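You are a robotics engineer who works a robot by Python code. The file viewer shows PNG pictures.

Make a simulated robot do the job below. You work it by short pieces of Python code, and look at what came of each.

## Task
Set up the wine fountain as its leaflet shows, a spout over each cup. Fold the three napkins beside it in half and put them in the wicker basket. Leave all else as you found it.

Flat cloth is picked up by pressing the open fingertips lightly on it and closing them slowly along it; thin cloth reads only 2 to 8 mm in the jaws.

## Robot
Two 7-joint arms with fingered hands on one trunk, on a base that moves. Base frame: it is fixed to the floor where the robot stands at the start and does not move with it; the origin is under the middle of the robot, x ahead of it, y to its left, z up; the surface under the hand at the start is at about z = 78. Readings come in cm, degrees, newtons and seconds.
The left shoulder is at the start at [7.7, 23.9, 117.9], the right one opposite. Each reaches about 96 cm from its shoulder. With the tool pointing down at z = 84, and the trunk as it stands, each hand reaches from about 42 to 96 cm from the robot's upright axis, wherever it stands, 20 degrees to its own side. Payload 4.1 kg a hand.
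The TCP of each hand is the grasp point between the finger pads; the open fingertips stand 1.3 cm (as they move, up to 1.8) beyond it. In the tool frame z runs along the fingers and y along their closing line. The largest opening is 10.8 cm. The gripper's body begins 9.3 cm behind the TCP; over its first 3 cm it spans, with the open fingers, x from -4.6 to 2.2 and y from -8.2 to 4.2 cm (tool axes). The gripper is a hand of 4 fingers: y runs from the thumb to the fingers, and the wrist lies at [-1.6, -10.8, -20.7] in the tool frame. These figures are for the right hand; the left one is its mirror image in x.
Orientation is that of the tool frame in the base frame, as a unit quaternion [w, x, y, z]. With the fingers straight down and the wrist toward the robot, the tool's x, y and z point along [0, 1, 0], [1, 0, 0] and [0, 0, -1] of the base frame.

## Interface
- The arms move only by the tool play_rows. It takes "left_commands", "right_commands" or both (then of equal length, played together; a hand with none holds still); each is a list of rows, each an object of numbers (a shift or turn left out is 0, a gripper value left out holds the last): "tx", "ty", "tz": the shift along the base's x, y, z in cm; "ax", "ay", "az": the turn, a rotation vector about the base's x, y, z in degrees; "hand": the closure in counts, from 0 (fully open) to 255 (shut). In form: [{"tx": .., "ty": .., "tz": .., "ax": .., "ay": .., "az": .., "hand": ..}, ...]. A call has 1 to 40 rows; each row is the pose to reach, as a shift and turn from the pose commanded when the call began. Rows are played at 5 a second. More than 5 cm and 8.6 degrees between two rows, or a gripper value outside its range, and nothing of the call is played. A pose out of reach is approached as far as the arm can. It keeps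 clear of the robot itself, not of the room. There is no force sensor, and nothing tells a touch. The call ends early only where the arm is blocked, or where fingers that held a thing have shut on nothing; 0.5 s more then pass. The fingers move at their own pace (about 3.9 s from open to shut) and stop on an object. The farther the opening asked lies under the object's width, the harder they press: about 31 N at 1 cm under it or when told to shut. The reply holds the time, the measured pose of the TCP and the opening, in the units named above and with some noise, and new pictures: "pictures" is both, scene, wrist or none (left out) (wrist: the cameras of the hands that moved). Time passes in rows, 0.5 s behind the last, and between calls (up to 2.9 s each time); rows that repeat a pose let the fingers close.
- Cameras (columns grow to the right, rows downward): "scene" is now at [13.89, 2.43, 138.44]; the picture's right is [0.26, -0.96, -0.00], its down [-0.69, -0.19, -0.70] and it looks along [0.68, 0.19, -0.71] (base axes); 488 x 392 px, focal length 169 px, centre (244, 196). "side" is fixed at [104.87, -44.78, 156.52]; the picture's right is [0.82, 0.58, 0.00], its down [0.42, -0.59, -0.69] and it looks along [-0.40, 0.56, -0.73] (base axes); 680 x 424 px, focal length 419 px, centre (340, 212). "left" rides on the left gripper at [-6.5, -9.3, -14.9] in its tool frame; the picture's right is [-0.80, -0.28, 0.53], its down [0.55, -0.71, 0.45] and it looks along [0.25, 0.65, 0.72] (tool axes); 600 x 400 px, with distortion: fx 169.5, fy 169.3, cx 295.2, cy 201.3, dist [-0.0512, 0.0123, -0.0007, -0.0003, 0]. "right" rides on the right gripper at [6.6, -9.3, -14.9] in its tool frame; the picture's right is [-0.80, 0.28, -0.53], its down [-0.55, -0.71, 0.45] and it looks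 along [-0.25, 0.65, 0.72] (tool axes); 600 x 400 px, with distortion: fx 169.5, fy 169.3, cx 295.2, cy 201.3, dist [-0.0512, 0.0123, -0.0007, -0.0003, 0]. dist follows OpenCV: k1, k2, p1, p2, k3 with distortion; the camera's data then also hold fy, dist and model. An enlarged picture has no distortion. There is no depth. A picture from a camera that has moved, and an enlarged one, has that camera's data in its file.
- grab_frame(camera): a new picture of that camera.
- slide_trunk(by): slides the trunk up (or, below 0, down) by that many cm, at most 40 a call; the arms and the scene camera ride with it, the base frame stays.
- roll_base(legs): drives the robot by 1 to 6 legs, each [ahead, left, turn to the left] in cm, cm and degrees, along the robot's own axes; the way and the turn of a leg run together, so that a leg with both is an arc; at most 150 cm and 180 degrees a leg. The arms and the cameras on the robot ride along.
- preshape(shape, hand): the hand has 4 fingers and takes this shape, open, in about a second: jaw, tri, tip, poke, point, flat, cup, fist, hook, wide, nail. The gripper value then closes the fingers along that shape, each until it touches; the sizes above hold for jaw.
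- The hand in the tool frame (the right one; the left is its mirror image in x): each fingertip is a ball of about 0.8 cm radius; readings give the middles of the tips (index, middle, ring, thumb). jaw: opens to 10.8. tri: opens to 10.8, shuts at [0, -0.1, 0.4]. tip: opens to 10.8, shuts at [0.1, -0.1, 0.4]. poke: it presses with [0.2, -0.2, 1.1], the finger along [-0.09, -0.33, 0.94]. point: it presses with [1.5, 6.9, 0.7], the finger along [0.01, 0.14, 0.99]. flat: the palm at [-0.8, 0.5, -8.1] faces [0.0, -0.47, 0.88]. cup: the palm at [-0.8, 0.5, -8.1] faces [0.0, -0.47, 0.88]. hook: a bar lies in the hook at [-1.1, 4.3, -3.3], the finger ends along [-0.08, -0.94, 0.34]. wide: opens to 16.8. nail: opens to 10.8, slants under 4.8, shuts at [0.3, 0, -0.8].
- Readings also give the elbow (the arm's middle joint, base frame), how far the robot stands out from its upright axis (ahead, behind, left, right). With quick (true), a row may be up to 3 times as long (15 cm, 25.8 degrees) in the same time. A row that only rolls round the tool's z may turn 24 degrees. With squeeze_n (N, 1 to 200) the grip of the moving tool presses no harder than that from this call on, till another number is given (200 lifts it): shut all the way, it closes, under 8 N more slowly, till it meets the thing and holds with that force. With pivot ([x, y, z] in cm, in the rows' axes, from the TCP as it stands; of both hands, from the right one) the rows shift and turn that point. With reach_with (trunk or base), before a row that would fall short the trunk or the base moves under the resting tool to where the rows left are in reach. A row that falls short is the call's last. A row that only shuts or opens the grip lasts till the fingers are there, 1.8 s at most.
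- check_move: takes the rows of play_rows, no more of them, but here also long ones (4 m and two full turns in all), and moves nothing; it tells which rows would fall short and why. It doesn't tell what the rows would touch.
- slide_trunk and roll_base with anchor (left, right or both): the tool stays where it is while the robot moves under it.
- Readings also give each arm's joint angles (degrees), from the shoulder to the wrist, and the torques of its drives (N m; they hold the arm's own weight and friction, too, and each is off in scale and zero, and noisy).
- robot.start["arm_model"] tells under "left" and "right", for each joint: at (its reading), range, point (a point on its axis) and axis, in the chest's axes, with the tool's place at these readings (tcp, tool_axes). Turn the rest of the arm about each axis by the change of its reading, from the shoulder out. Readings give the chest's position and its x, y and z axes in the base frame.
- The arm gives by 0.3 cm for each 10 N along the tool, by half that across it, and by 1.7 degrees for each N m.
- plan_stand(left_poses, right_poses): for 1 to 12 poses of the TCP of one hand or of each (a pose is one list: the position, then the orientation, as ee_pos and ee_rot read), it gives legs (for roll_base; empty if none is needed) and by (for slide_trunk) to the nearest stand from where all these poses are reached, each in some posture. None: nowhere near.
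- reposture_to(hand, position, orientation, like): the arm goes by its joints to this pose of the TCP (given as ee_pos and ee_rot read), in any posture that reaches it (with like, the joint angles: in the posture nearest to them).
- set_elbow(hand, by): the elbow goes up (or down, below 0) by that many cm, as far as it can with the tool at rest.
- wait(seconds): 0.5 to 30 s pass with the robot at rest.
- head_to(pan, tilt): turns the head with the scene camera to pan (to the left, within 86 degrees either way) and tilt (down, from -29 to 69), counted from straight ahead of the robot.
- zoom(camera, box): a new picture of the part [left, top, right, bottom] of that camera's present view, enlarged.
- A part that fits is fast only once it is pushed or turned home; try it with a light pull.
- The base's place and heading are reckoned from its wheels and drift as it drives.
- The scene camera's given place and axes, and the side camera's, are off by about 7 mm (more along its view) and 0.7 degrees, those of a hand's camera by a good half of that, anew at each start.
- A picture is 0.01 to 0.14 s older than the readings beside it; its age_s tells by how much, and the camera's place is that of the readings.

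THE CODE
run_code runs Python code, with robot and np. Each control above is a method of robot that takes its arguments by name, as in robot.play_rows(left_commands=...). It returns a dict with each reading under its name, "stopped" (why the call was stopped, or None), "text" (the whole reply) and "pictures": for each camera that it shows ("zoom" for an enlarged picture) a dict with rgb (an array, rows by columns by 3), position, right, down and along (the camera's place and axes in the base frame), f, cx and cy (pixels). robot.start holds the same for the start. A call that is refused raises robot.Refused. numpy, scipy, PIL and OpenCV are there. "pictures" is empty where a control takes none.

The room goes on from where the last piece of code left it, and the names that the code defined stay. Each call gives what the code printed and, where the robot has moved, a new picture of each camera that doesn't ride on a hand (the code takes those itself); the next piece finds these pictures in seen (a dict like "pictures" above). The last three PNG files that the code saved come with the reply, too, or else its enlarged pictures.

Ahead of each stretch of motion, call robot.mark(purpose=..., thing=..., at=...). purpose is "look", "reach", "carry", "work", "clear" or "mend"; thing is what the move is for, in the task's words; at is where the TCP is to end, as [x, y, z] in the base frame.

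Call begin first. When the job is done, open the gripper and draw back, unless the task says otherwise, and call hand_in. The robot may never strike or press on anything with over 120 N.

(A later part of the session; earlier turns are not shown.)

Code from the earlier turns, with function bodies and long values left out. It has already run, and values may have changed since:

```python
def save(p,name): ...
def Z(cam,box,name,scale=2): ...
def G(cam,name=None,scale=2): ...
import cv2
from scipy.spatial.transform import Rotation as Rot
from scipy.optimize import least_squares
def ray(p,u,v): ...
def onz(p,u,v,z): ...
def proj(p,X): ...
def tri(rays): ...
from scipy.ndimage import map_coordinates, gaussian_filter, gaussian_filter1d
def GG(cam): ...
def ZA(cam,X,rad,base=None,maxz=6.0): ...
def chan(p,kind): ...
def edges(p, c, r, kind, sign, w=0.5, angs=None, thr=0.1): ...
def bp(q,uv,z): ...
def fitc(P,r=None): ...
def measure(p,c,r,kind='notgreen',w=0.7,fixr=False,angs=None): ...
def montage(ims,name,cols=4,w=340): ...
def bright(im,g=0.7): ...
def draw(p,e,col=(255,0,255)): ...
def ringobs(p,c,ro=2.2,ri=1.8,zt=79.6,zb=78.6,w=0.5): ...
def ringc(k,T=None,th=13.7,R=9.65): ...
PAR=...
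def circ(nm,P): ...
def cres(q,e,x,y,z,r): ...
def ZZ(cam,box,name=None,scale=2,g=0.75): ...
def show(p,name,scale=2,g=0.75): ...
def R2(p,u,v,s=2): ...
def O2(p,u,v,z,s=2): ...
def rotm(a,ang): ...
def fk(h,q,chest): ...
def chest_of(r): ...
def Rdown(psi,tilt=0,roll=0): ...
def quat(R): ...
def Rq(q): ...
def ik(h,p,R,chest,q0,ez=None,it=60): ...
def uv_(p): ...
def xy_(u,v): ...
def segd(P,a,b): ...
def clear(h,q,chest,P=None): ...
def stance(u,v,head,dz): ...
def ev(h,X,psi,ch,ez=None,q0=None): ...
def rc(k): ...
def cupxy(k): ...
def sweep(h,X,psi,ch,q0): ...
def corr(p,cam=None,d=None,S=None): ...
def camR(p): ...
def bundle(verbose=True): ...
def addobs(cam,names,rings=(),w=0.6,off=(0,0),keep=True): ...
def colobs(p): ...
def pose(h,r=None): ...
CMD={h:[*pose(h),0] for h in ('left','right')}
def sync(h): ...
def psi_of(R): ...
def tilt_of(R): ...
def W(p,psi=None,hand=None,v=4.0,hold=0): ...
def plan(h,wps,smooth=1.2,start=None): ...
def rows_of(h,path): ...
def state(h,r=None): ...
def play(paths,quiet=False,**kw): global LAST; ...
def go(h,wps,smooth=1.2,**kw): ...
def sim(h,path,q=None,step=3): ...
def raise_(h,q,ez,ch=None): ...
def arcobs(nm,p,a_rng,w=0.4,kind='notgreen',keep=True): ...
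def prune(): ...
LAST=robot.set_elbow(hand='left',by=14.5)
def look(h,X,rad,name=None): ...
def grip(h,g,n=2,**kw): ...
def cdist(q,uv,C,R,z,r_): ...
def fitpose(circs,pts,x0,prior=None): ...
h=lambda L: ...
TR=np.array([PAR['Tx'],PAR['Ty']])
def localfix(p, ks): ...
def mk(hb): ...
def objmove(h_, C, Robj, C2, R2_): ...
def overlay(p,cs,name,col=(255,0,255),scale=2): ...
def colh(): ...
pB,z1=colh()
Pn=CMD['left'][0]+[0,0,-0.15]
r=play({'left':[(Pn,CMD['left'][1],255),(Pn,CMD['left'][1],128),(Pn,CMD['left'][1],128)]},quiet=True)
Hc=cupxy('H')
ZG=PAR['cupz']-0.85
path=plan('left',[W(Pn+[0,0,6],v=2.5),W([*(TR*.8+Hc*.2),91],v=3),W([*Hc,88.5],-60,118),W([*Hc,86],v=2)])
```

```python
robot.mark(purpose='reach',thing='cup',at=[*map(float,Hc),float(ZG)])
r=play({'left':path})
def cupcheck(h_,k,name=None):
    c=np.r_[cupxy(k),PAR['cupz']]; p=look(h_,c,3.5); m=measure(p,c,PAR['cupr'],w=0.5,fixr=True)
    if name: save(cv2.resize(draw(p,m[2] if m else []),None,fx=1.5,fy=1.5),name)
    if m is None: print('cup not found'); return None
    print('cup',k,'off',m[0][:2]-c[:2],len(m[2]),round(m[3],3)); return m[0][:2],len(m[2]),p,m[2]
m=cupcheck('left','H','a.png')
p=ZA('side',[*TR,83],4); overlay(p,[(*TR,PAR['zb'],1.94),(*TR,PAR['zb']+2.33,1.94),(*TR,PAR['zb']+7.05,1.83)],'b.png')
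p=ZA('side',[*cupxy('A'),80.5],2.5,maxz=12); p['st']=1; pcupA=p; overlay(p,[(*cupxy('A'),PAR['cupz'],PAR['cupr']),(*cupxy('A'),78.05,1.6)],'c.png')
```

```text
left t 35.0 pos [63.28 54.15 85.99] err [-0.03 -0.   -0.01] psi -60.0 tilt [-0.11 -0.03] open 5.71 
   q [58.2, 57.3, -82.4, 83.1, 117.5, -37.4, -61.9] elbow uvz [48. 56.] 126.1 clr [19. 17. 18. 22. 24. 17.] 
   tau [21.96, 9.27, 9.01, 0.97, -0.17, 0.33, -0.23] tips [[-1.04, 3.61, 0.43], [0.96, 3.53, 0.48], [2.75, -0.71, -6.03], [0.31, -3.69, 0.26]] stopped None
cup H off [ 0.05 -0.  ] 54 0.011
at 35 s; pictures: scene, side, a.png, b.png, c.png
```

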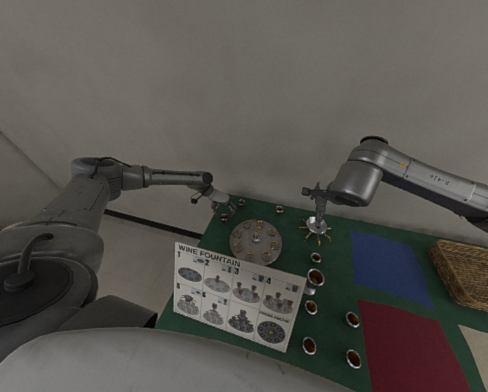

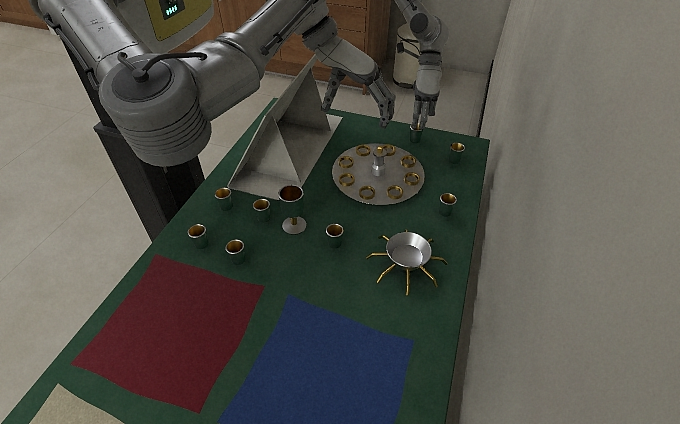

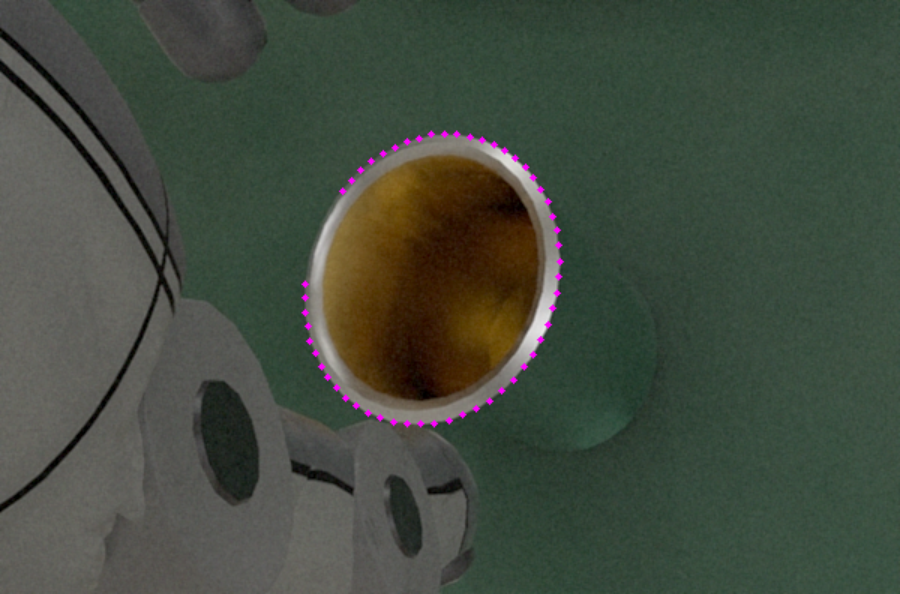

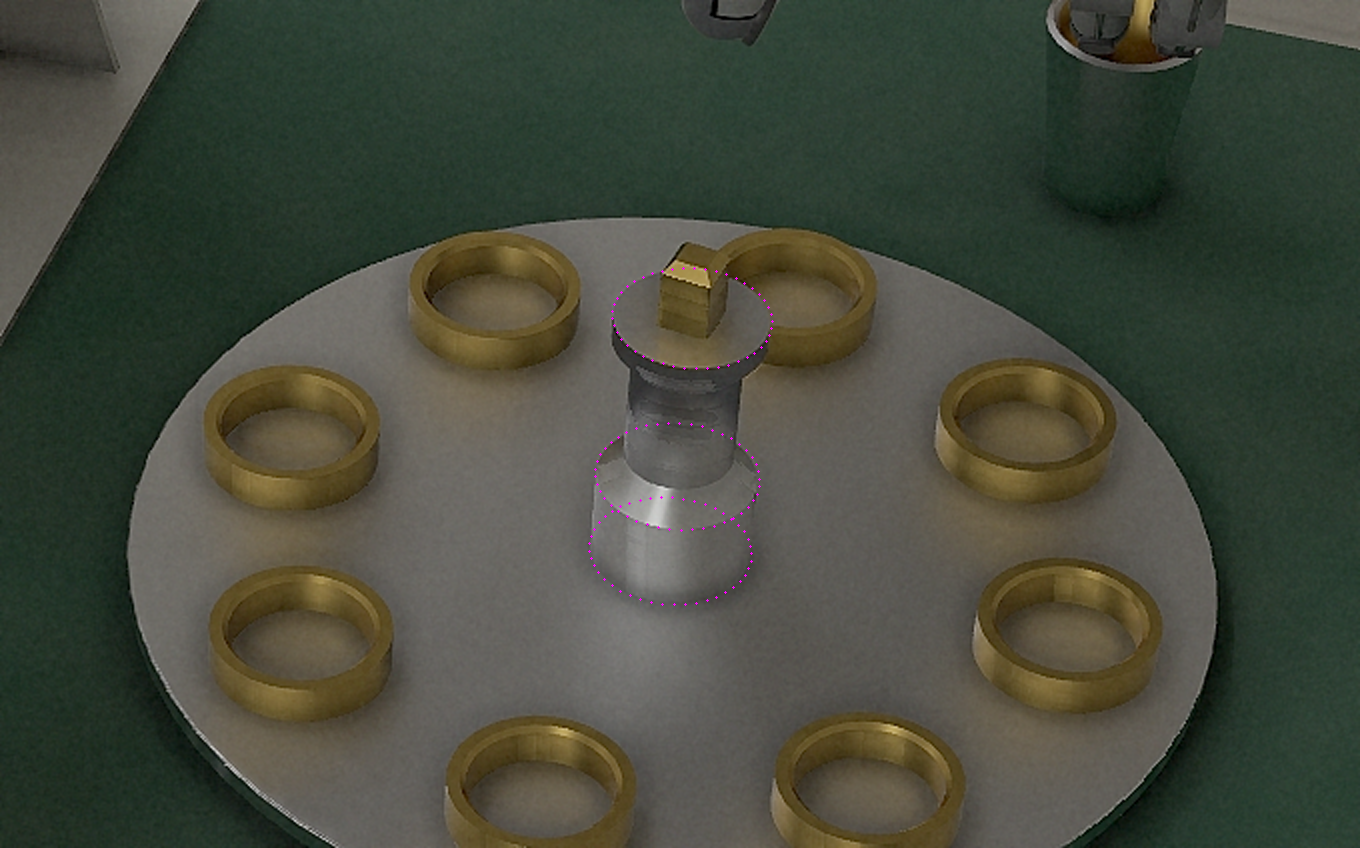

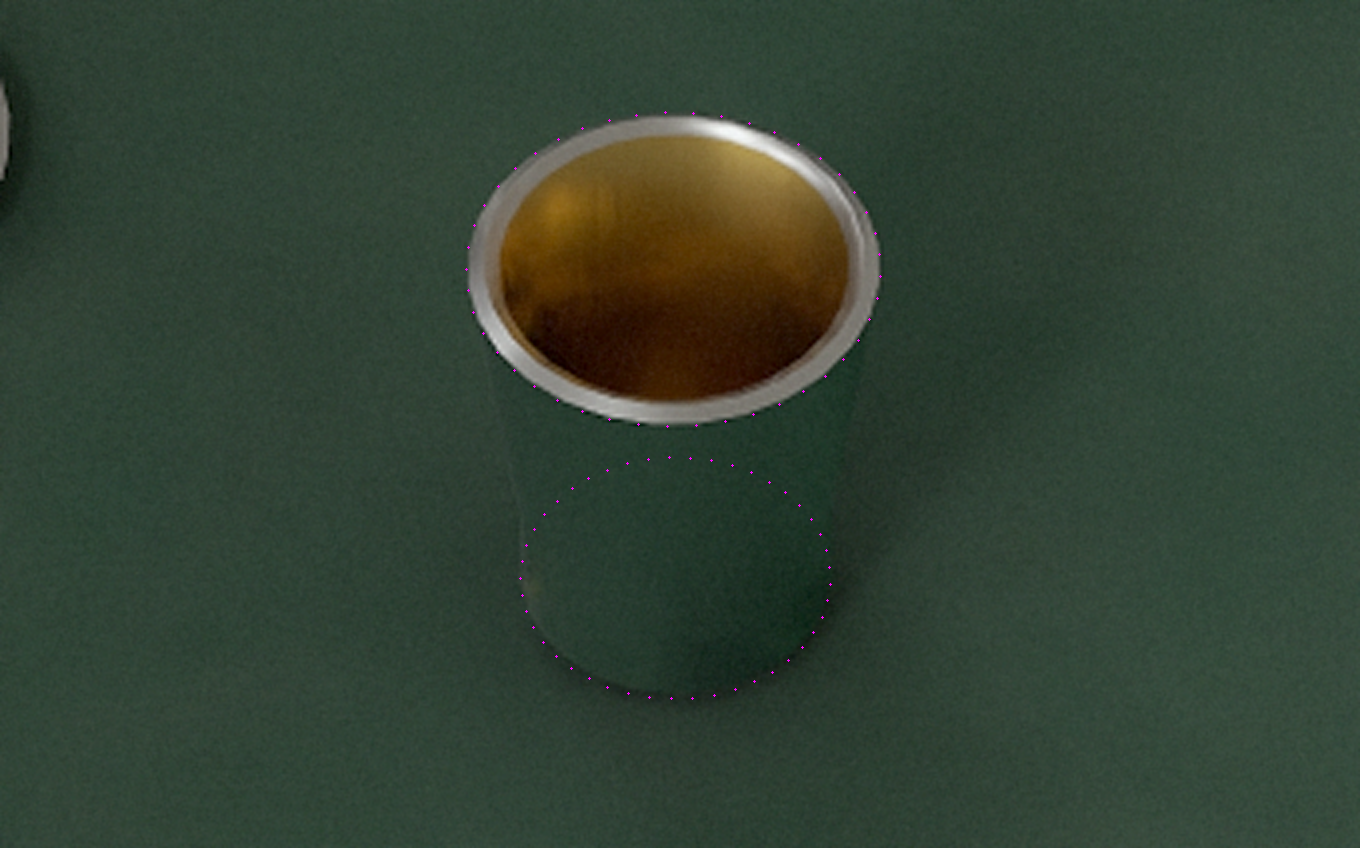

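```python
OFF={'left':np.array([0.08,-0.1,0]),'right':np.array([-0.08,-0.1,0])}
def circum(h_):
    t=np.array(LAST[h_+'_fingertips'])[[0,1,3]]; A=2*(t[1:,:2]-t[0,:2]); b=(t[1:,:2]**2).sum(1)-(t[0,:2]**2).sum(); c=np.linalg.solve(A,b); return c,np.linalg.norm(t[0,:2]-c)
def graspcup(h_,c,sq=8):
    R=CMD[h_][1]; P=np.r_[c,ZG]-R@OFF[h_]
    path=plan(h_,[W([*P[:2],ZG+2.4],v=1.6),W(P,v=1.3)]); path+=[(P,R,path[-1][2]),(P,R,255)]
    r=play({h_:path},squeeze_n=sq); print('circum',circum(h_)); return r
r=graspcup('left',m[0])
p=look('left',[*Hc,81.5],4,'a.png')
```

```text
left t 37.9 pos [63.36 53.99 82.1 ] err [ 0.02 -0.03  0.01] psi -60.0 tilt [0. 0.] open 3.23 
   q [54.6, 53.3, -80.5, 77.4, 117.1, -37.6, -65.5] elbow uvz [48. 54.] 123.0 clr [17. 14. 16. 22. 24. 18.] 
   tau [22.17, 9.81, 8.87, 1.36, -0.05, 0.19, -0.23] tips [[-0.98, 2.28, 0.37], [0.91, 2.27, 0.4], [2.73, -0.79, -6.47], [0.25, -2.42, 0.39]] stopped None
circum (array([-0.05,  0.01]), np.float64(2.451284802291967))
at 38 s; pictures: scene, side, a.png
```

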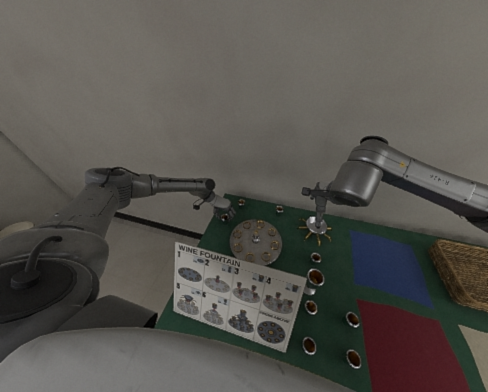

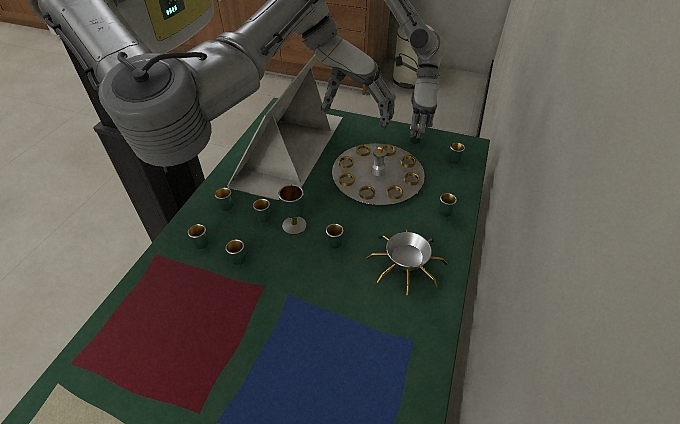

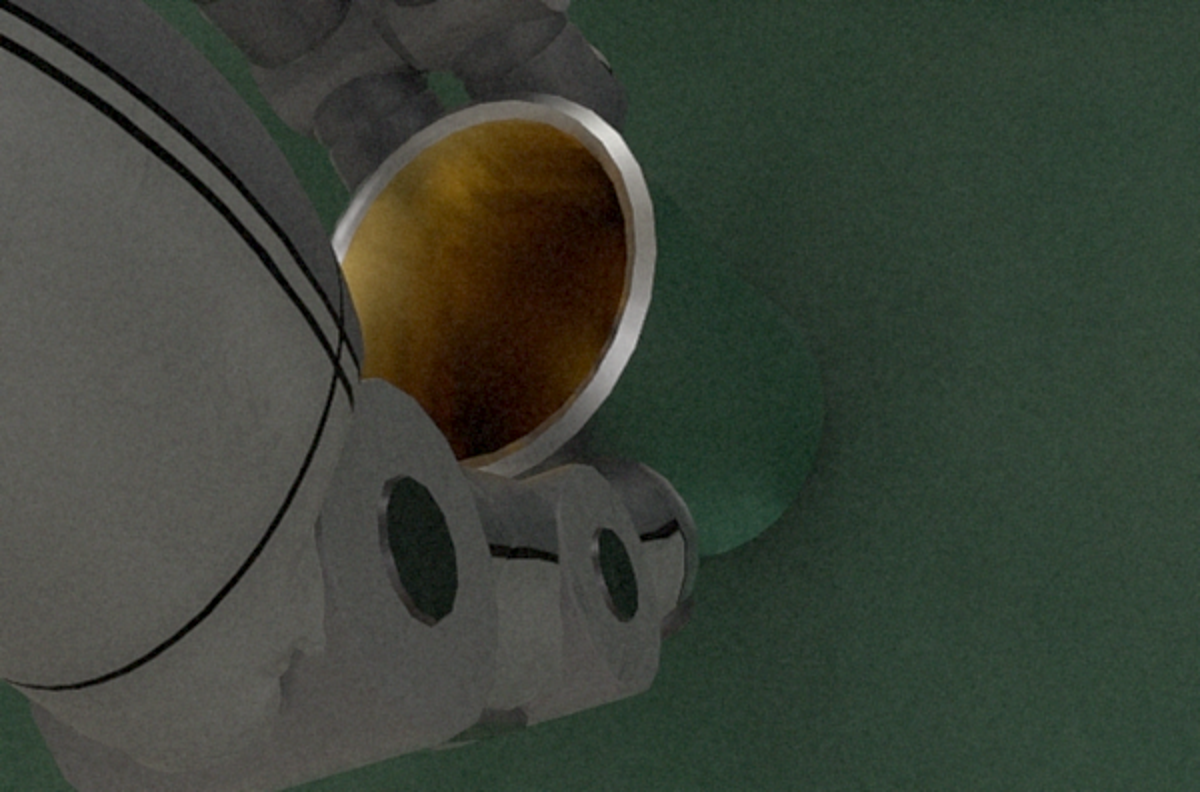

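```python
CH=4.84; ZT=78.1
robot.mark(purpose='carry',thing='cup',at=[*map(float,rc(2)),83.0])
k=2; T=rc(k)
r=go('left',[W([*CMD['left'][0][:2],85],v=1.8),W([*(Hc*.8+T*.2),86],v=2),W([*T,85.6],-66,v=2.5),W([*T,84.6],v=1)])
def grad_edges(p,C,R,z,r_,w,angs,thr=4):
    q=corr(p); im=p.setdefault('sm',gaussian_filter(p['rgb'].astype(float),(0.8,0.8,0))); out=[]; rs=np.linspace(r_-w,r_+w,41)
    for a in np.radians(angs):
        P=C+np.c_[rs*np.cos(a),rs*np.sin(a),np.full(41,z)]@R.T; uv=proj(q,P)
        if uv.min()<2 or uv[:,0].max()>im.shape[1]-3 or uv[:,1].max()>im.shape[0]-3: continue
        L=np.linalg.norm(uv[-1]-uv[0]); sg=max(0.8,40/L*0.8)
        pr_=np.array([map_coordinates(im[...,c],[uv[:,1]-.5,uv[:,0]-.5],order=1) for c in range(3)])
        g=np.linalg.norm(gaussian_filter1d(np.log(pr_+15),sg,axis=1,order=1,mode='nearest'),axis=0)*sg*100; i=int(np.argmax(g))
        if 1<i<39 and g[i]>thr: out.append(uv[i])
    return np.array(out).reshape(-1,2)
def pose5(x): return np.array(x[:3]),Rot.from_rotvec(np.radians([x[3],x[4],0])).as_matrix()
def chan_edges(p,C,R,z,r_,w,angs,kind,sign,thr=0.12):
    q=corr(p); ch=p.setdefault('ch'+kind,chan(p,kind)); out=[]; rs=np.linspace(r_-w,r_+w,41)
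    for a in np.radians(angs):
        P=C+np.c_[rs*np.cos(a),rs*np.sin(a),np.full(41,z)]@R.T; uv=proj(q,P)
        if uv.min()<2 or uv[:,0].max()>ch.shape[1]-3 or uv[:,1].max()>ch.shape[0]-3: continue
        L=np.linalg.norm(uv[-1]-uv[0]); sg=max(0.8,40/L*0.9)
        g=-sign*gaussian_filter1d(map_coordinates(ch,[uv[:,1]-.5,uv[:,0]-.5],order=1),sg,order=1,mode='nearest'); i=int(np.argmax(g))
        if 1<i<39 and g[i]*sg*3.2>thr: out.append(uv[i])
    return np.array(out).reshape(-1,2)
def drawcup(p,x,extra=(),scale=1.0):
    C,R=pose5(x); q=corr(p); im=bright(p['rgb'],0.6).copy(); a=np.radians(np.arange(0,360,10))
    for z,r_ in ((0,1.58),(CH,2.07)):
        for u,v in proj(q,C+np.c_[r_*np.cos(a),r_*np.sin(a),np.full(36,z)]@R.T): cv2.circle(im,(int(u),int(v)),1,(255,0,255),-1)
    for e in extra:
        for u,v in e: cv2.circle(im,(int(u),int(v)),1,(0,255,255),-1)
    return im
def cupguess(h_):
    p_,R=pose(h_); c,_=circum(h_); return np.r_[p_+R@[c[0],c[1],4.0],0,0]
x0=cupguess('left'); print(x0,T)
views=[ZA(c,x0[:3]+[0,0,2.3],3.8,maxz=10) for c in ('left','side','scene','right')]
montage([drawcup(p,x0) for p in views],'a.png',2,700)
```

```text
left t 40.2 pos [60.01 43.45 84.6 ] err [ 0.02 -0.04  0.  ] psi -66.1 tilt [-0.36  0.04] open 3.1 
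   q [62.9, 55.1, -94.8, 98.6, 103.6, -25.0, -44.9] elbow uvz [50. 54.] 126.9 clr [19. 14. 13. 16. 18. 12.] 
   tau [21.09, 8.1, 9.31, 1.74, -0.22, 0.5, -0.28] tips [[-0.98, 2.28, 0.37], [0.91, 2.27, 0.4], [2.81, -0.45, -7.15], [0.25, -2.42, 0.39]] stopped None
[59.97 43.39 80.6   0.    0.  ] [59.99 43.49]
at 40 s; pictures: scene, side, a.png
```

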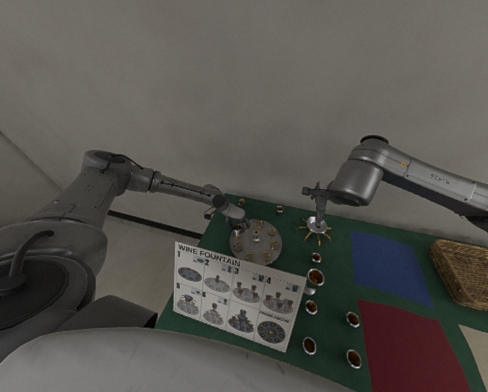

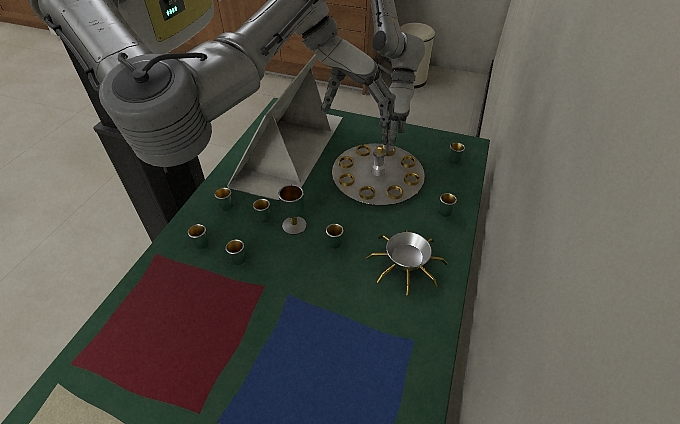

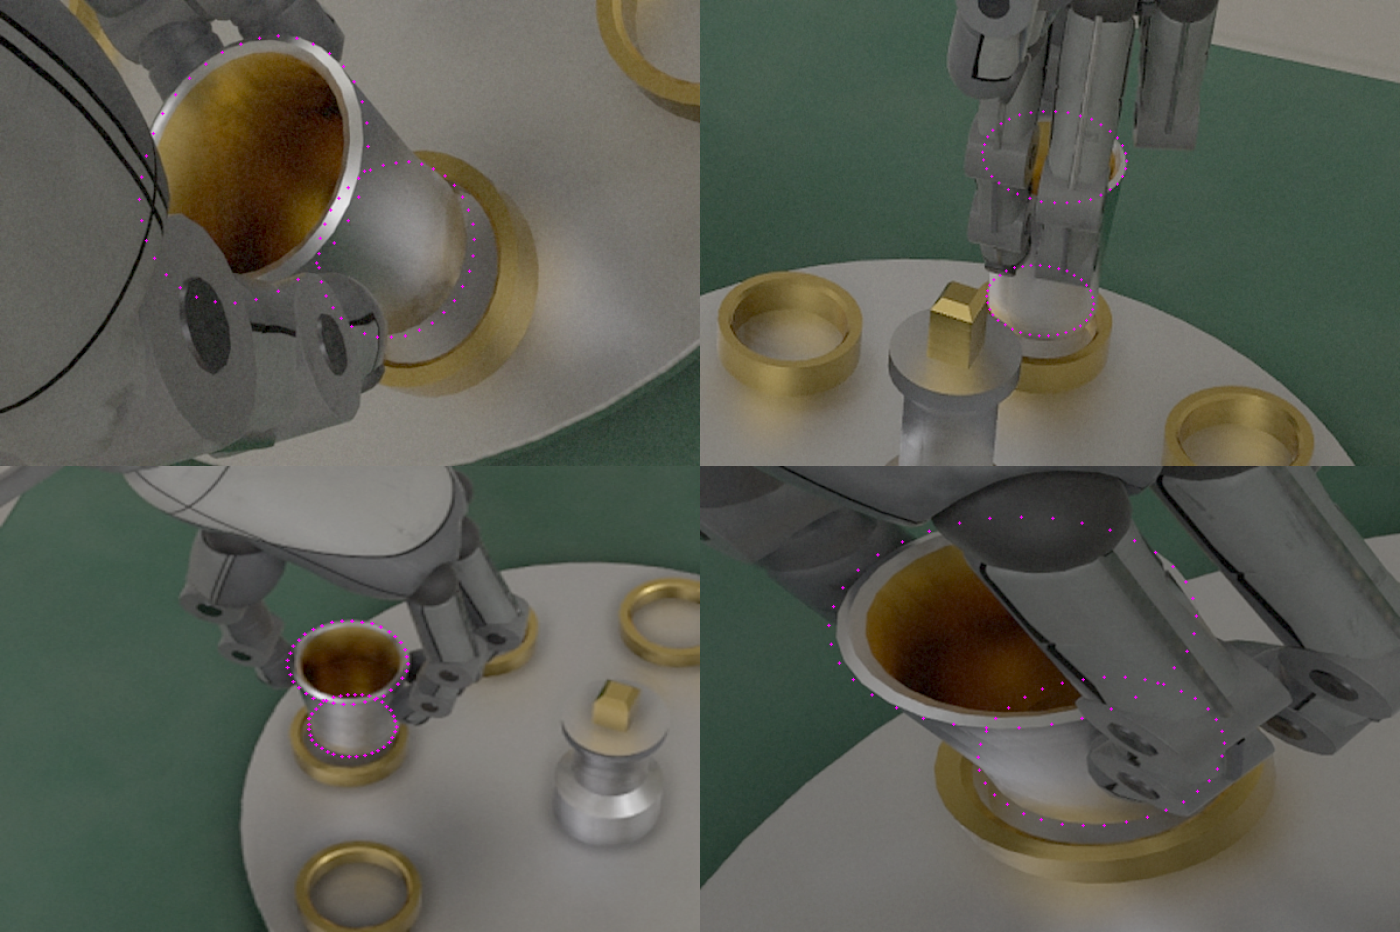

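```python
def fitcup(views,x0,name='a.png'):
    x=x0.copy()
    for w in (0.35,0.2,0.13):
        C,R=pose5(x); circs=[]
        for p in views:
            q=corr(p); a0=np.degrees(np.arctan2(*(q['position'][:2]-C[:2])[::-1]))
            circs.append((p,CH+0.05,1.76,chan_edges(p,C,R,CH+0.05,1.76,w,np.arange(0,360,6),'gold',1,0.2)))
            circs.append((p,0,1.58,grad_edges(p,C,R,0,1.58,w,a0+np.arange(-70,71,4),2.0)))
        circs=[c for c in circs if len(c[3])]
        def f(x):
            C,R=pose5(x); return np.concatenate([cdist(corr(p),uv,C,R,z,r_) for p,z,r_,uv in circs]+[(x-x0)*[.03,.03,.6,.004,.004]])
        s=least_squares(f,x,loss='cauchy',f_scale=.035,diff_step=1e-5,x_scale=[1,1,1,10,10]); x=s.x
    print('cup',x,'vs guess',x-x0,'inl',(np.abs(s.fun)<.05).sum(),'/',len(s.fun))
    if name: montage([drawcup(p,x,[c[3] for c in circs if c[0] is p]) for p in views],name,2,700)
    return x
x=fitcup(views,x0); x1=fitcup(views[:1],x0,None); x2=fitcup([views[0],views[2]],x0,None)
print('in tool',pose('left')[1].T@(x[:3]-pose('left')[0]))
```

```text
cup [60.11 43.34 80.58 -0.05 -0.87] vs guess [ 0.14 -0.05 -0.02 -0.05 -0.87] inl 231 / 294
cup [60.17 43.31 80.48  0.04 -0.64] vs guess [ 0.2  -0.08 -0.12  0.04 -0.64] inl 72 / 85
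cup [60.12 43.34 80.58 -0.28 -0.9 ] vs guess [ 0.15 -0.05 -0.02 -0.28 -0.9 ] inl 151 / 181
in tool [0.06 0.12 4.02]
at 40 s; pictures: a.png
```

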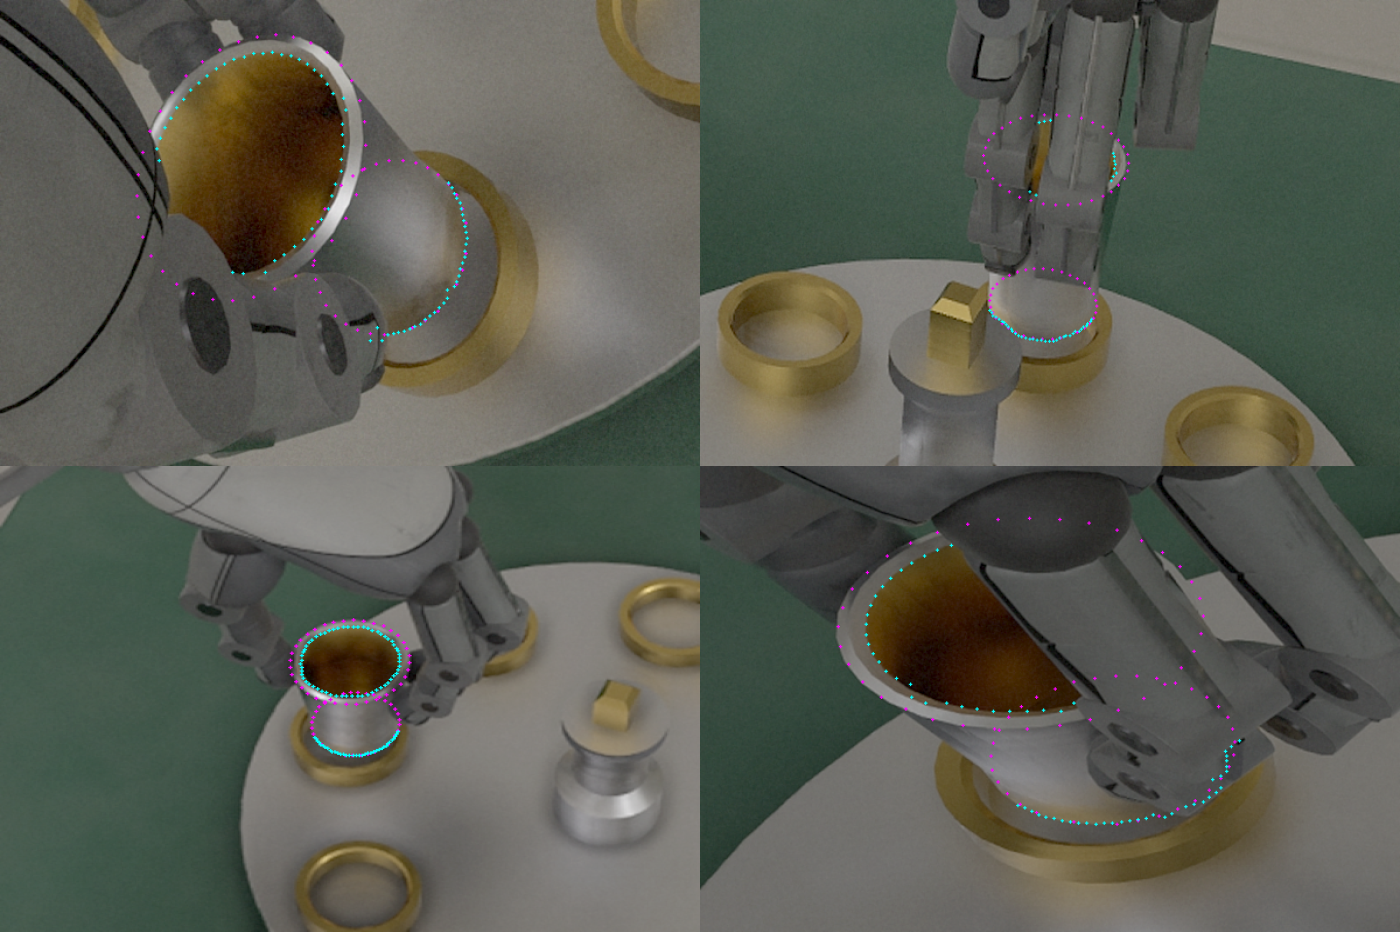

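```python
def setcup(h_,k,x,openg=140,extra=0.15):
    C,R=pose5(x); T=rc(k)
    P1,R1=objmove(h_,C,R,[*T,80.25],np.eye(3)); P2=P1+[0,0,PAR['zb']-80.25-extra]
    r=go(h_,[W(P1,R1,v=0.4),W(P2,v=0.6)])
    e=pose(h_)[0]-CMD[h_][0]
    return e
def release(h_,g=140):
    P,R,_=CMD[h_]; return play({h_:[(P,R,g)]},quiet=True)
def cupin(k,cams=('scene','side'),name=None):
    c=np.r_[rc(k),PAR['zb']+CH]; out=[];ims=[]
    for cam in cams:
        p=ZA(cam,c-[0,0,1.5],3.8,maxz=10)
        if p is None: continue
        e=chan_edges(p,c,np.eye(3),0.05,1.76,0.45,np.arange(0,360,6),'gold',1,0.2)
        if len(e)>15:
            xx,res=fitc(bp(corr(p),e,c[2]+.05),1.76); print('ring',k,cam,'rim off',xx-c[:2],(res<.06).sum())
        ims.append(drawcup(p,np.r_[rc(k),PAR['zb'],0,0]))
    if name: montage(ims,name,2,700)
    return ims
e=setcup('left',2,x)
cupin(2,('left','scene'),'a.png');
```

```text
left t 41.7 pos [59.97 43.62 82.95] err [ 0.05 -0.01  0.15] psi -66.1 tilt [-0.41  0.85] open 3.07 
   q [61.0, 53.5, -93.5, 95.6, 104.9, -26.2, -47.5] elbow uvz [50. 53.] 125.5 clr [18. 13. 13. 16. 18. 13.] 
   tau [19.07, 6.55, 7.4, 1.6, -0.19, 0.16, -0.22] tips [[-0.98, 2.28, 0.37], [1.1, 2.27, 0.42], [2.81, -0.45, -7.15], [0.25, -2.42, 0.39]] stopped None
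ring 2 left rim off [ 0.12 -0.05] 38
ring 2 scene rim off [0.09 0.12] 38
at 42 s; pictures: scene, side, a.png
```

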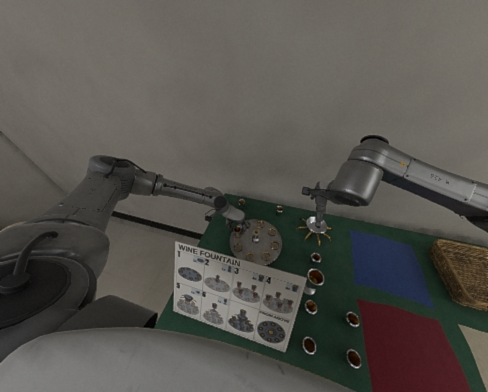

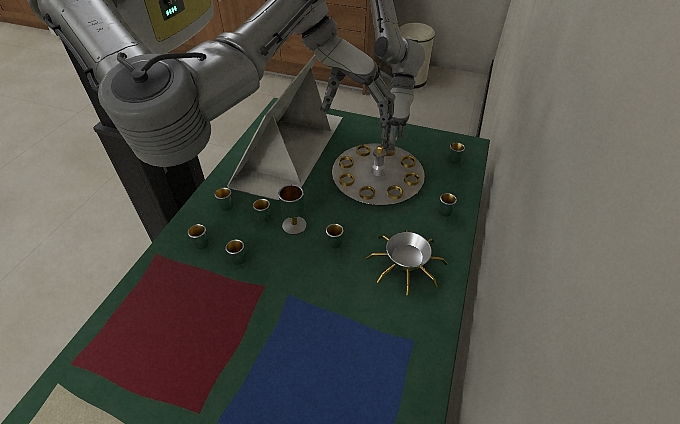

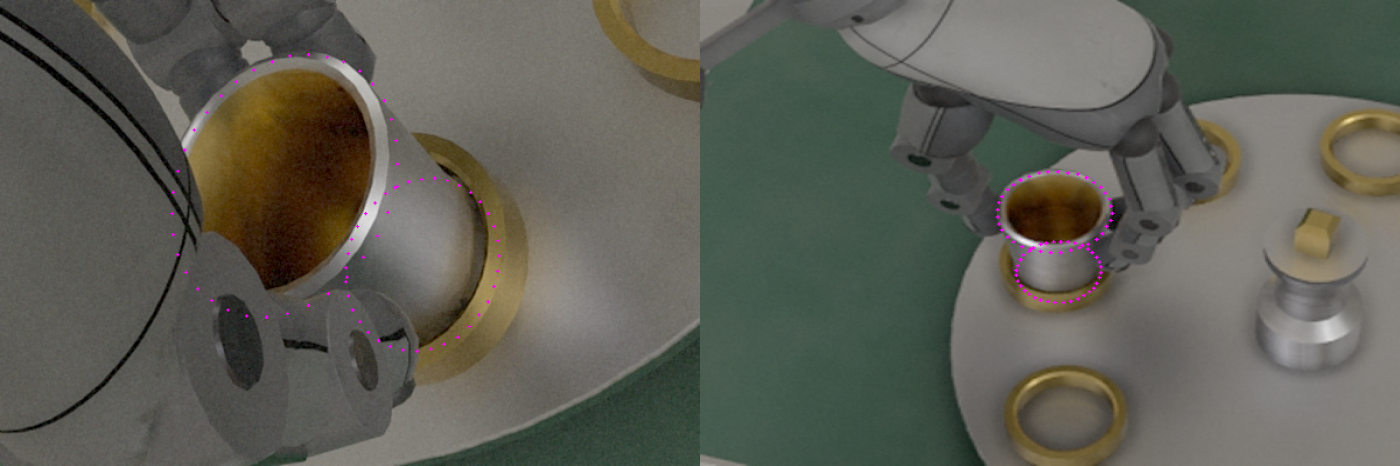

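```python
robot.mark(purpose='clear',thing='cup',at=[*map(float,rc(2)),87])
release('left',135); Gc=cupxy('G')
path=plan('left',[W(CMD['left'][0]+[0,0,3.6],v=1.8),W([*(rc(2)*.7+Gc*.3),88],v=3),W([*Gc,87.5],-35,118)]); sim('left',path)
robot.mark(purpose='reach',thing='cup',at=[*map(float,Gc),float(ZG)])
r=play({'left':path}); cupin(2,('scene',),'a.png')
def seqR(items):
    w=[]
    for c,ps,k,pp in items:
        C=cupxy(c);T=rc(k); w+=[W([*C,90],ps),W([*C,ZG]),W([*C,94]),W([*T,92],pp),W([*T,83]),W([*T,92])]
    return w
items=[('A',55,0,75),('B',72,4,106),('C',72,6,100),('D',72,7,100),('E',85,5,106)]
def simkeys(h_,wps,q):
    st=CMD[h_]; ch=chest_of(LAST); st=(st[0],st[1],0)
    if q is not None: t,R,_,_=fk(h_,q,ch); st=(t,R,0)
    else: q=LAST[h_+'_joint angles']
    for w in wps:
        pa_=plan(h_,[w],start=st); mn=99
        for p_,R,g in pa_:
            q,e=ik(h_,p_,R,ch,q,None,12); mn=min(mn,clear(h_,q,ch).min())
        st=pa_[-1]; el=fk(h_,q,ch)[2][3]
        if p_[2]<85 or e>0.3: print(uv_(p_).round(0),p_[2].round(0),round(psi_of(R)),q.round(0),'e',round(e,1),'elbow',uv_(el).round(0),el[2].round(0),clear(h_,q,ch).round(0),round(mn))
    return q
sync('right')
for ez in (129,140):
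    print('same family',ez); simkeys('right',seqR(items),raise_('right',LAST['right_joint angles'],ez))
```

```text
0 [70. 25.] 84.0 -66 [ 61.  54. -94.  96. 105. -27. -47.] 0.0 [50. 53.] 126.0 [18. 14. 13. 17. 19. 13.]
3 [73. 25.] 87.0 -66 [ 64.  54. -90.  93. 110. -33. -51.] 0.0 [51. 53.] 127.0 [19. 16. 17. 20. 22. 15.]
6 [82. 27.] 88.0 -52 [ 65.  48. -87.  77. 113. -32. -45.] 0.0 [53. 50.] 127.0 [18. 17. 19. 27. 28. 22.]
9 [89. 28.] 88.0 -35 [ 68.  42. -90.  63. 112. -28. -33.] 0.0 [55. 46.] 126.0 [16. 17. 19. 31. 32. 28.]
left t 45.7 pos [77.32 52.13 87.46] err [-0.01 -0.1  -0.04] psi -35.1 tilt [-0.21  0.15] open 5.71 
   q [68.0, 42.5, -90.7, 64.5, 111.8, -27.3, -31.9] elbow uvz [55. 46.] 126.2 clr [17. 17. 20. 30. 32. 27.] 
   tau [27.04, 8.59, 8.23, -0.48, -0.51, 0.67, -0.28] tips [[-0.98, 3.61, 0.45], [0.85, 3.54, 0.37], [2.72, -0.81, -6.01], [0.44, -3.73, 0.27]] stopped None
ring 2 scene rim off [-0.   0.1] 36
same family 129
[ 66. -13.] 82.0 55 [  43.   57.  -73.   96. -132.   30. -156.] e 0.0 elbow [ 43. -46.] 119.0 [32. 31. 16. 13. 16. 11.] 9
[79. 14.] 92.0 75 [  72.   23.  -85.   60.  -90.   33. -172.] e 6.8 elbow [ 59. -22.] 124.0 [21. 21. 22. 22. 24. 20.] 9
[79. 14.] 83.0 75 [  61.   16.  -79.   46.  -89.   31. -172.] e 12.3 elbow [ 56. -19.] 117.0 [14. 14. 16. 22. 24. 21.] 14
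[79. 14.] 92.0 75 [  71.   23.  -84.   60.  -90.   33. -172.] e 6.8 elbow [ 58. -22.] 124.0 [21. 21. 22. 22. 24. 20.] 15
[ 46. -11.] 82.0 72 [  44.   63.  -92.  125. -164.   34. -132.] e 0.0 elbow [ 41. -48.] 122.0 [33. 32. 12. 12.  7. 10.] 6
[60. 15.] 92.0 106 [  75.   29.  -96.   89.  -88.   28. -172.] e 10.4 elbow [ 59. -25.] 127.0 [24. 20. 12. 10. 10.  5.] 0
[60. 15.] 83.0 106 [  62.   24.  -92.   78.  -89.   29. -172.] e 14.6 elbow [ 56. -24.] 118.0 [19. 14. 10.  7. 10.  5.] 4
[60. 15.] 92.0 106 [  72.   29.  -93.   89.  -90.   31. -172.] e 10.4 elbow [ 58. -26.] 125.0 [24. 20. 12. 10. 10.  5.] 4
[ 46. -25.] 82.0 72 [  43.   80.  -96.  116. -150.    8. -152.] e 0.0 elbow [ 35. -54.] 130.0 [35. 43. 26. 26. 20. 23.] 20
[69.  5.] 83.0 100 [  94.   13. -145.   72. -124.  -22. -131.] e 0.0 elbow [ 60. -13.] 135.0 [25. 24. 17. 16. 18. 12.] 11
[ 36. -24.] 82.0 72 [  12.   84.  -73.  128. -164.   16. -150.] e 0.0 elbow [ 25. -56.] 127.0 [35. 45. 27. 27. 19. 25.] 19
[76.  8.] 83.0 100 [  92.    6. -147.   54. -138.  -30. -110.] e 0.0 elbow [59. -9.] 132.0 [22. 23. 22. 23. 25. 19.] 18
[ 35. -10.] 90.0 85 [  43.   70.  -94.  144. -164.   41. -142.] e 1.8 elbow [ 39. -51.] 125.0 [34. 35. 18. 16.  8. 19.] 1
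[ 35. -10.] 82.0 85 [  29.   66.  -86.  133. -164.   35. -153.] e 0.1 elbow [ 34. -51.] 119.0 [34. 34. 16. 15.  6. 17.] 6
[ 35. -10.] 94.0 85 [  34.   75.  -78.  144. -150.   44. -154.] e 5.3 elbow [ 35. -53.] 125.0 [35. 37. 18. 17.  9. 19.] 6
[62.  8.] 92.0 106 [  64.   37.  -84.   90.  -86.   37. -172.] e 15.4 elbow [ 55. -32.] 123.0 [26. 22. 14. 13. 13.  9.] -2
[62.  8.] 83.0 106 [  53.   31.  -78.   78.  -89.   39. -172.] e 19.5 elbow [ 52. -30.] 115.0 [21. 17. 12. 11. 13.  9.] 8
[62.  8.] 92.0 106 [  60.   37.  -78.   89.  -90.   42. -172.] e 15.4 elbow [ 54. -33.] 121.0 [25. 21. 14. 13. 13.  9.] 8
same family 140
[ 66. -13.] 82.0 55 [  60.   56.  -96.   98. -145.   24. -128.] e 0.0 elbow [ 49. -43.] 126.0 [32. 31. 16. 14. 16. 11.] 9
[79. 14.] 92.0 75 [  73.   23.  -88.   60.  -87.   31. -172.] e 6.9 elbow [ 59. -22.] 125.0 [21. 22. 22. 22. 24. 20.] 9
[79. 14.] 83.0 75 [  62.   16.  -79.   46.  -89.   31. -172.] e 12.3 elbow [ 56. -19.] 117.0 [14. 14. 16. 22. 24. 21.] 14
[79. 14.] 92.0 75 [  71.   23.  -84.   60.  -90.   33. -172.] e 6.8 elbow [ 58. -22.] 124.0 [21. 21. 22. 22. 24. 20.] 15
[ 46. -11.] 82.0 72 [  44.   63.  -92.  125. -164.   34. -132.] e 0.0 elbow [ 41. -48.] 122.0 [33. 32. 12. 12.  7. 10.] 6
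[60. 15.] 92.0 106 [  75.   29.  -96.   89.  -88.   28. -172.] e 10.4 elbow [ 59. -25.] 127.0 [24. 20. 12. 10. 10.  5.] 0
[60. 15.] 83.0 106 [  62.   24.  -92.   78.  -89.   29. -172.] e 14.6 elbow [ 56. -24.] 118.0 [19. 14. 10.  7. 10.  5.] 4
[60. 15.] 92.0 106 [  72.   29.  -93.   89.  -90.   31. -172.] e 10.4 elbow [ 58. -26.] 125.0 [24. 20. 12. 10. 10.  5.] 4
[ 46. -25.] 82.0 72 [  43.   80.  -96.  116. -150.    8. -152.] e 0.0 elbow [ 35. -54.] 130.0 [35. 43. 26. 26. 20. 23.] 20
[69.  5.] 83.0 100 [  94.   13. -145.   72. -124.  -22. -131.] e 0.0 elbow [ 60. -13.] 135.0 [25. 24. 17. 16. 18. 12.] 11
[ 36. -24.] 82.0 72 [  12.   84.  -73.  128. -164.   16. -150.] e 0.0 elbow [ 25. -56.] 127.0 [35. 45. 27. 27. 19. 25.] 19
[76.  8.] 83.0 100 [  92.    6. -147.   54. -138.  -30. -110.] e 0.0 elbow [59. -9.] 132.0 [22. 23. 22. 23. 25. 19.] 18
[ 35. -10.] 90.0 85 [  43.   70.  -94.  144. -164.   41. -142.] e 1.8 elbow [ 39. -51.] 125.0 [34. 35. 18. 16.  8. 19.] 1
[ 35. -10.] 82.0 85 [  29.   66.  -86.  133. -164.   35. -153.] e 0.1 elbow [ 34. -51.] 119.0 [34. 34. 16. 15.  6. 17.] 6
[ 35. -10.] 94.0 85 [  34.   75.  -78.  144. -150.   44. -154.] e 5.3 elbow [ 35. -53.] 125.0 [35. 37. 18. 17.  9. 19.] 6
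[62.  8.] 92.0 106 [  64.   37.  -84.   90.  -86.   37. -172.] e 15.4 elbow [ 55. -32.] 123.0 [26. 22. 14. 13. 13.  9.] -2
[62.  8.] 83.0 106 [  53.   31.  -78.   78.  -89.   39. -172.] e 19.5 elbow [ 52. -30.] 115.0 [21. 17. 12. 11. 13.  9.] 8
[62.  8.] 92.0 106 [  60.   37.  -78.   89.  -90.   42. -172.] e 15.4 elbow [ 54. -33.] 121.0 [25. 21. 14. 13. 13.  9.] 8
at 46 s; pictures: scene, side, a.png
```

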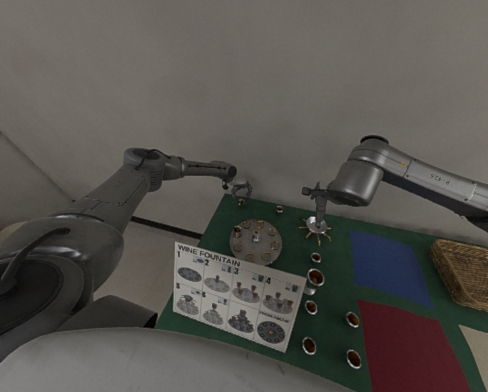

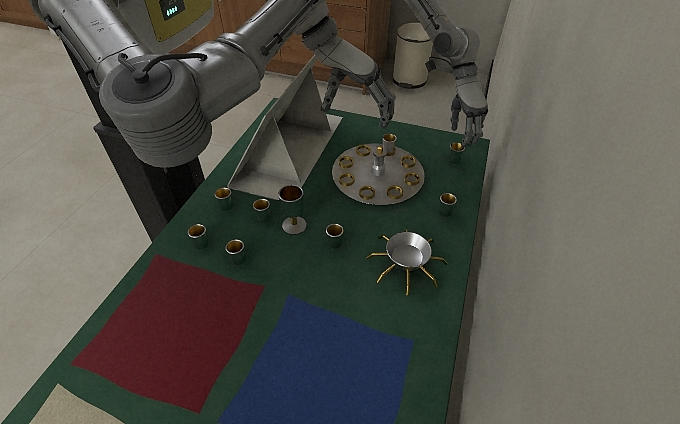

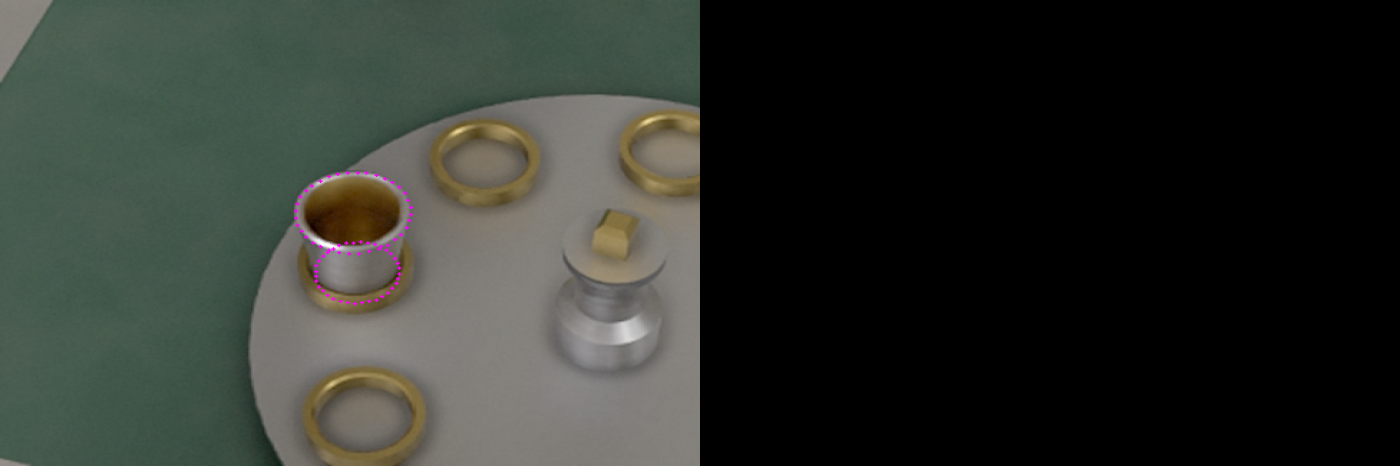

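```python
ch=chest_of(LAST); Ac=cupxy('A')
for ez in (130,136):
    qA,e=ik('right',np.r_[Ac,98.],Rdown(50),ch,[60,62,-92,105,40,-30,45],ez); print('start',ez,qA,e)
    simkeys('right',seqR(items),qA)
    q0=np.array(LAST['right_joint angles'])
    for s in np.linspace(0,1,6):
        q=q0+(qA-q0)*s; t,R,pts,_=fk('right',q,ch); cam=t+R@[6.6,-9.3,-14.9]; print('   ',uv_(t).round(0),t[2].round(0),R[:,2],'cam',uv_(cam).round(0),cam[2].round(0),clear('right',q,ch).round(0))
```

```text
start 130 [ 57.93  69.69 -90.58 129.15  24.36 -44.03  66.94] 0.009495741109678497
[ 66. -13.] 82.0 55 [ 43.  58. -90. 107.  10. -31.  64.] e 0.0 elbow [ 43. -46.] 119.0 [32. 30. 16. 15. 16. 11.] 9
[79. 14.] 83.0 75 [  71.   18. -105.   71.   54.  -19.   37.] e 0.0 elbow [ 58. -20.] 122.0 [18. 15. 16. 20. 23. 19.] 15
[ 46. -11.] 82.0 72 [ 30.  64. -98. 126. -12. -35.  61.] e 0.0 elbow [ 35. -50.] 118.0 [34. 34. 12. 11.  7. 10.] 6
[ 46. -11.] 94.0 72 [  42.   74. -101.  144.   -3.  -43.   59.] e 1.4 elbow [ 37. -52.] 126.0 [35. 37. 15. 15.  6. 13.] 6
[60. 15.] 83.0 106 [  71.   25. -113.   99.   39.  -18.   32.] e 0.0 elbow [ 58. -24.] 123.0 [21. 14.  9.  7.  9.  4.] 3
[ 46. -25.] 82.0 72 [ 17.  80. -83. 119. -12. -11.  56.] e 0.0 elbow [ 27. -55.] 125.0 [35. 44. 26. 25. 20. 23.] 20
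[69.  5.] 83.0 100 [  77.   32. -122.   92.   49.   -2.   28.] e 0.0 elbow [ 59. -27.] 128.0 [26. 21. 16. 15. 18. 12.] 11
[ 36. -24.] 82.0 72 [ -3.  82. -75. 124. -37. -14.  69.] e 0.0 elbow [ 20. -56.] 125.0 [35. 48. 27. 26. 19. 25.] 19
[76.  8.] 83.0 100 [  90.   13. -147.   75.   72.   22.   29.] e 0.1 elbow [ 60. -14.] 132.0 [24. 21. 20. 22. 25. 19.] 18
[ 35. -10.] 90.0 85 [  24.   72. -102.  144.  -14.  -42.   43.] e 2.5 elbow [ 30. -53.] 121.0 [35. 39. 18. 16.  8. 19.] 1
[ 35. -10.] 82.0 85 [ 19.  66. -99. 132. -18. -34.  46.] e 0.0 elbow [ 29. -51.] 117.0 [34. 37. 16. 14.  6. 17.] 6
[ 35. -10.] 94.0 85 [  35.   76. -112.  144.  -17.  -43.   49.] e 8.5 elbow [ 33. -54.] 125.0 [35. 40. 19. 17. 10. 20.] 6
[62.  8.] 83.0 106 [  75.   31. -121.   98.   30.   -7.   41.] e 0.0 elbow [ 58. -27.] 126.0 [25. 19. 11. 10. 12.  7.] 5
    [68. -5.] 111.0 [ 0.  0. -1.] cam [58.  2.] 126.0 [31. 32. 24. 21. 19. 21.]
    [55.  5.] 111.0 [-0.59  0.5  -0.63] cam [57.  1.] 130.0 [32. 32. 22. 22. 12. 24.]
    [52. 10.] 120.0 [-0.43  0.9   0.04] cam [62. -4.] 128.0 [33. 32. 22. 22. 14. 24.]
    [61.  9.] 122.0 [0.34 0.94 0.  ] cam [ 61. -10.] 120.0 [33. 33. 22. 20. 18. 19.]
    [69.  0.] 112.0 [ 0.57  0.48 -0.67] cam [ 56. -12.] 115.0 [34. 34. 21. 18. 18. 13.]
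    [ 66. -13.] 98.0 [ 0. -0. -1.] cam [ 55. -13.] 113.0 [34. 35. 19. 17. 17. 11.]
start 136 [  74.57   69.35 -112.42  127.16   13.73  -36.25   84.12] 0.00017836548392177984
[ 66. -13.] 82.0 55 [  54.   58. -106.  105.   -3.  -26.   85.] e 0.0 elbow [ 46. -45.] 123.0 [32. 31. 16. 16. 16. 11.] 9
[79. 14.] 83.0 75 [  78.   16. -122.   68.   37.   -6.   68.] e 0.0 elbow [ 59. -17.] 125.0 [20. 17. 18. 21. 23. 19.] 17
[ 46. -11.] 82.0 72 [  43.   63. -113.  124.  -24.  -34.   80.] e 0.0 elbow [ 40. -49.] 121.0 [33. 33. 12. 11.  7. 10.] 6
[60. 15.] 83.0 106 [  76.   22. -122.   95.   19.   -9.   57.] e 0.0 elbow [ 59. -22.] 125.0 [22. 15.  9.  8.  9.  4.] 3
[ 46. -25.] 82.0 72 [ 22.  81. -89. 116. -29.  -8.  74.] e 0.0 elbow [ 28. -55.] 126.0 [35. 45. 26. 25. 20. 23.] 20
[69.  5.] 83.0 100 [  77.   31. -125.   87.   20.    4.   57.] e 0.0 elbow [ 58. -27.] 128.0 [26. 22. 17. 16. 18. 12.] 11
[ 36. -24.] 82.0 72 [ 10.  83. -89. 121. -55. -15.  92.] e 0.0 elbow [ 24. -56.] 126.0 [35. 47. 27. 25. 19. 25.] 19
[76.  8.] 83.0 100 [  84.   20. -137.   72.   43.   17.   48.] e 0.0 elbow [ 60. -19.] 129.0 [23. 21. 21. 22. 25. 19.] 18
[ 35. -10.] 90.0 85 [  34.   72. -113.  144.  -21.  -41.   54.] e 0.9 elbow [ 34. -52.] 123.0 [35. 38. 18. 16.  8. 20.] 1
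[ 35. -10.] 82.0 85 [  28.   66. -109.  131.  -26.  -34.   58.] e 0.0 elbow [ 33. -51.] 118.0 [34. 36. 16. 14.  6. 17.] 6
[ 35. -10.] 94.0 85 [  44.   75. -122.  144.  -23.  -43.   58.] e 7.1 elbow [ 36. -53.] 127.0 [35. 39. 19. 17. 10. 20.] 6
[62.  8.] 83.0 106 [  76.   31. -123.   96.   19.   -4.   53.] e 0.0 elbow [ 58. -27.] 127.0 [25. 19. 11. 10. 12.  7.] 5
    [68. -5.] 111.0 [ 0.  0. -1.] cam [58.  2.] 126.0 [31. 32. 24. 21. 19. 21.]
    [56.  4.] 110.0 [-0.56  0.47 -0.68] cam [58.  2.] 128.0 [32. 32. 22. 21. 12. 23.]
    [52.  9.] 115.0 [-0.43  0.89 -0.14] cam [61. -3.] 125.0 [33. 33. 21. 21. 11. 22.]
    [58.  9.] 116.0 [ 0.25  0.94 -0.22] cam [ 60. -10.] 118.0 [34. 34. 20. 19. 13. 16.]
    [65.  1.] 109.0 [ 0.46  0.45 -0.77] cam [ 54. -12.] 114.0 [34. 35. 19. 18. 14. 12.]
    [ 66. -13.] 98.0 [ 0. -0. -1.] cam [ 55. -13.] 113.0 [35. 37. 19. 18. 17. 11.]
at 46 s; pictures: none, as the robot has not moved
```

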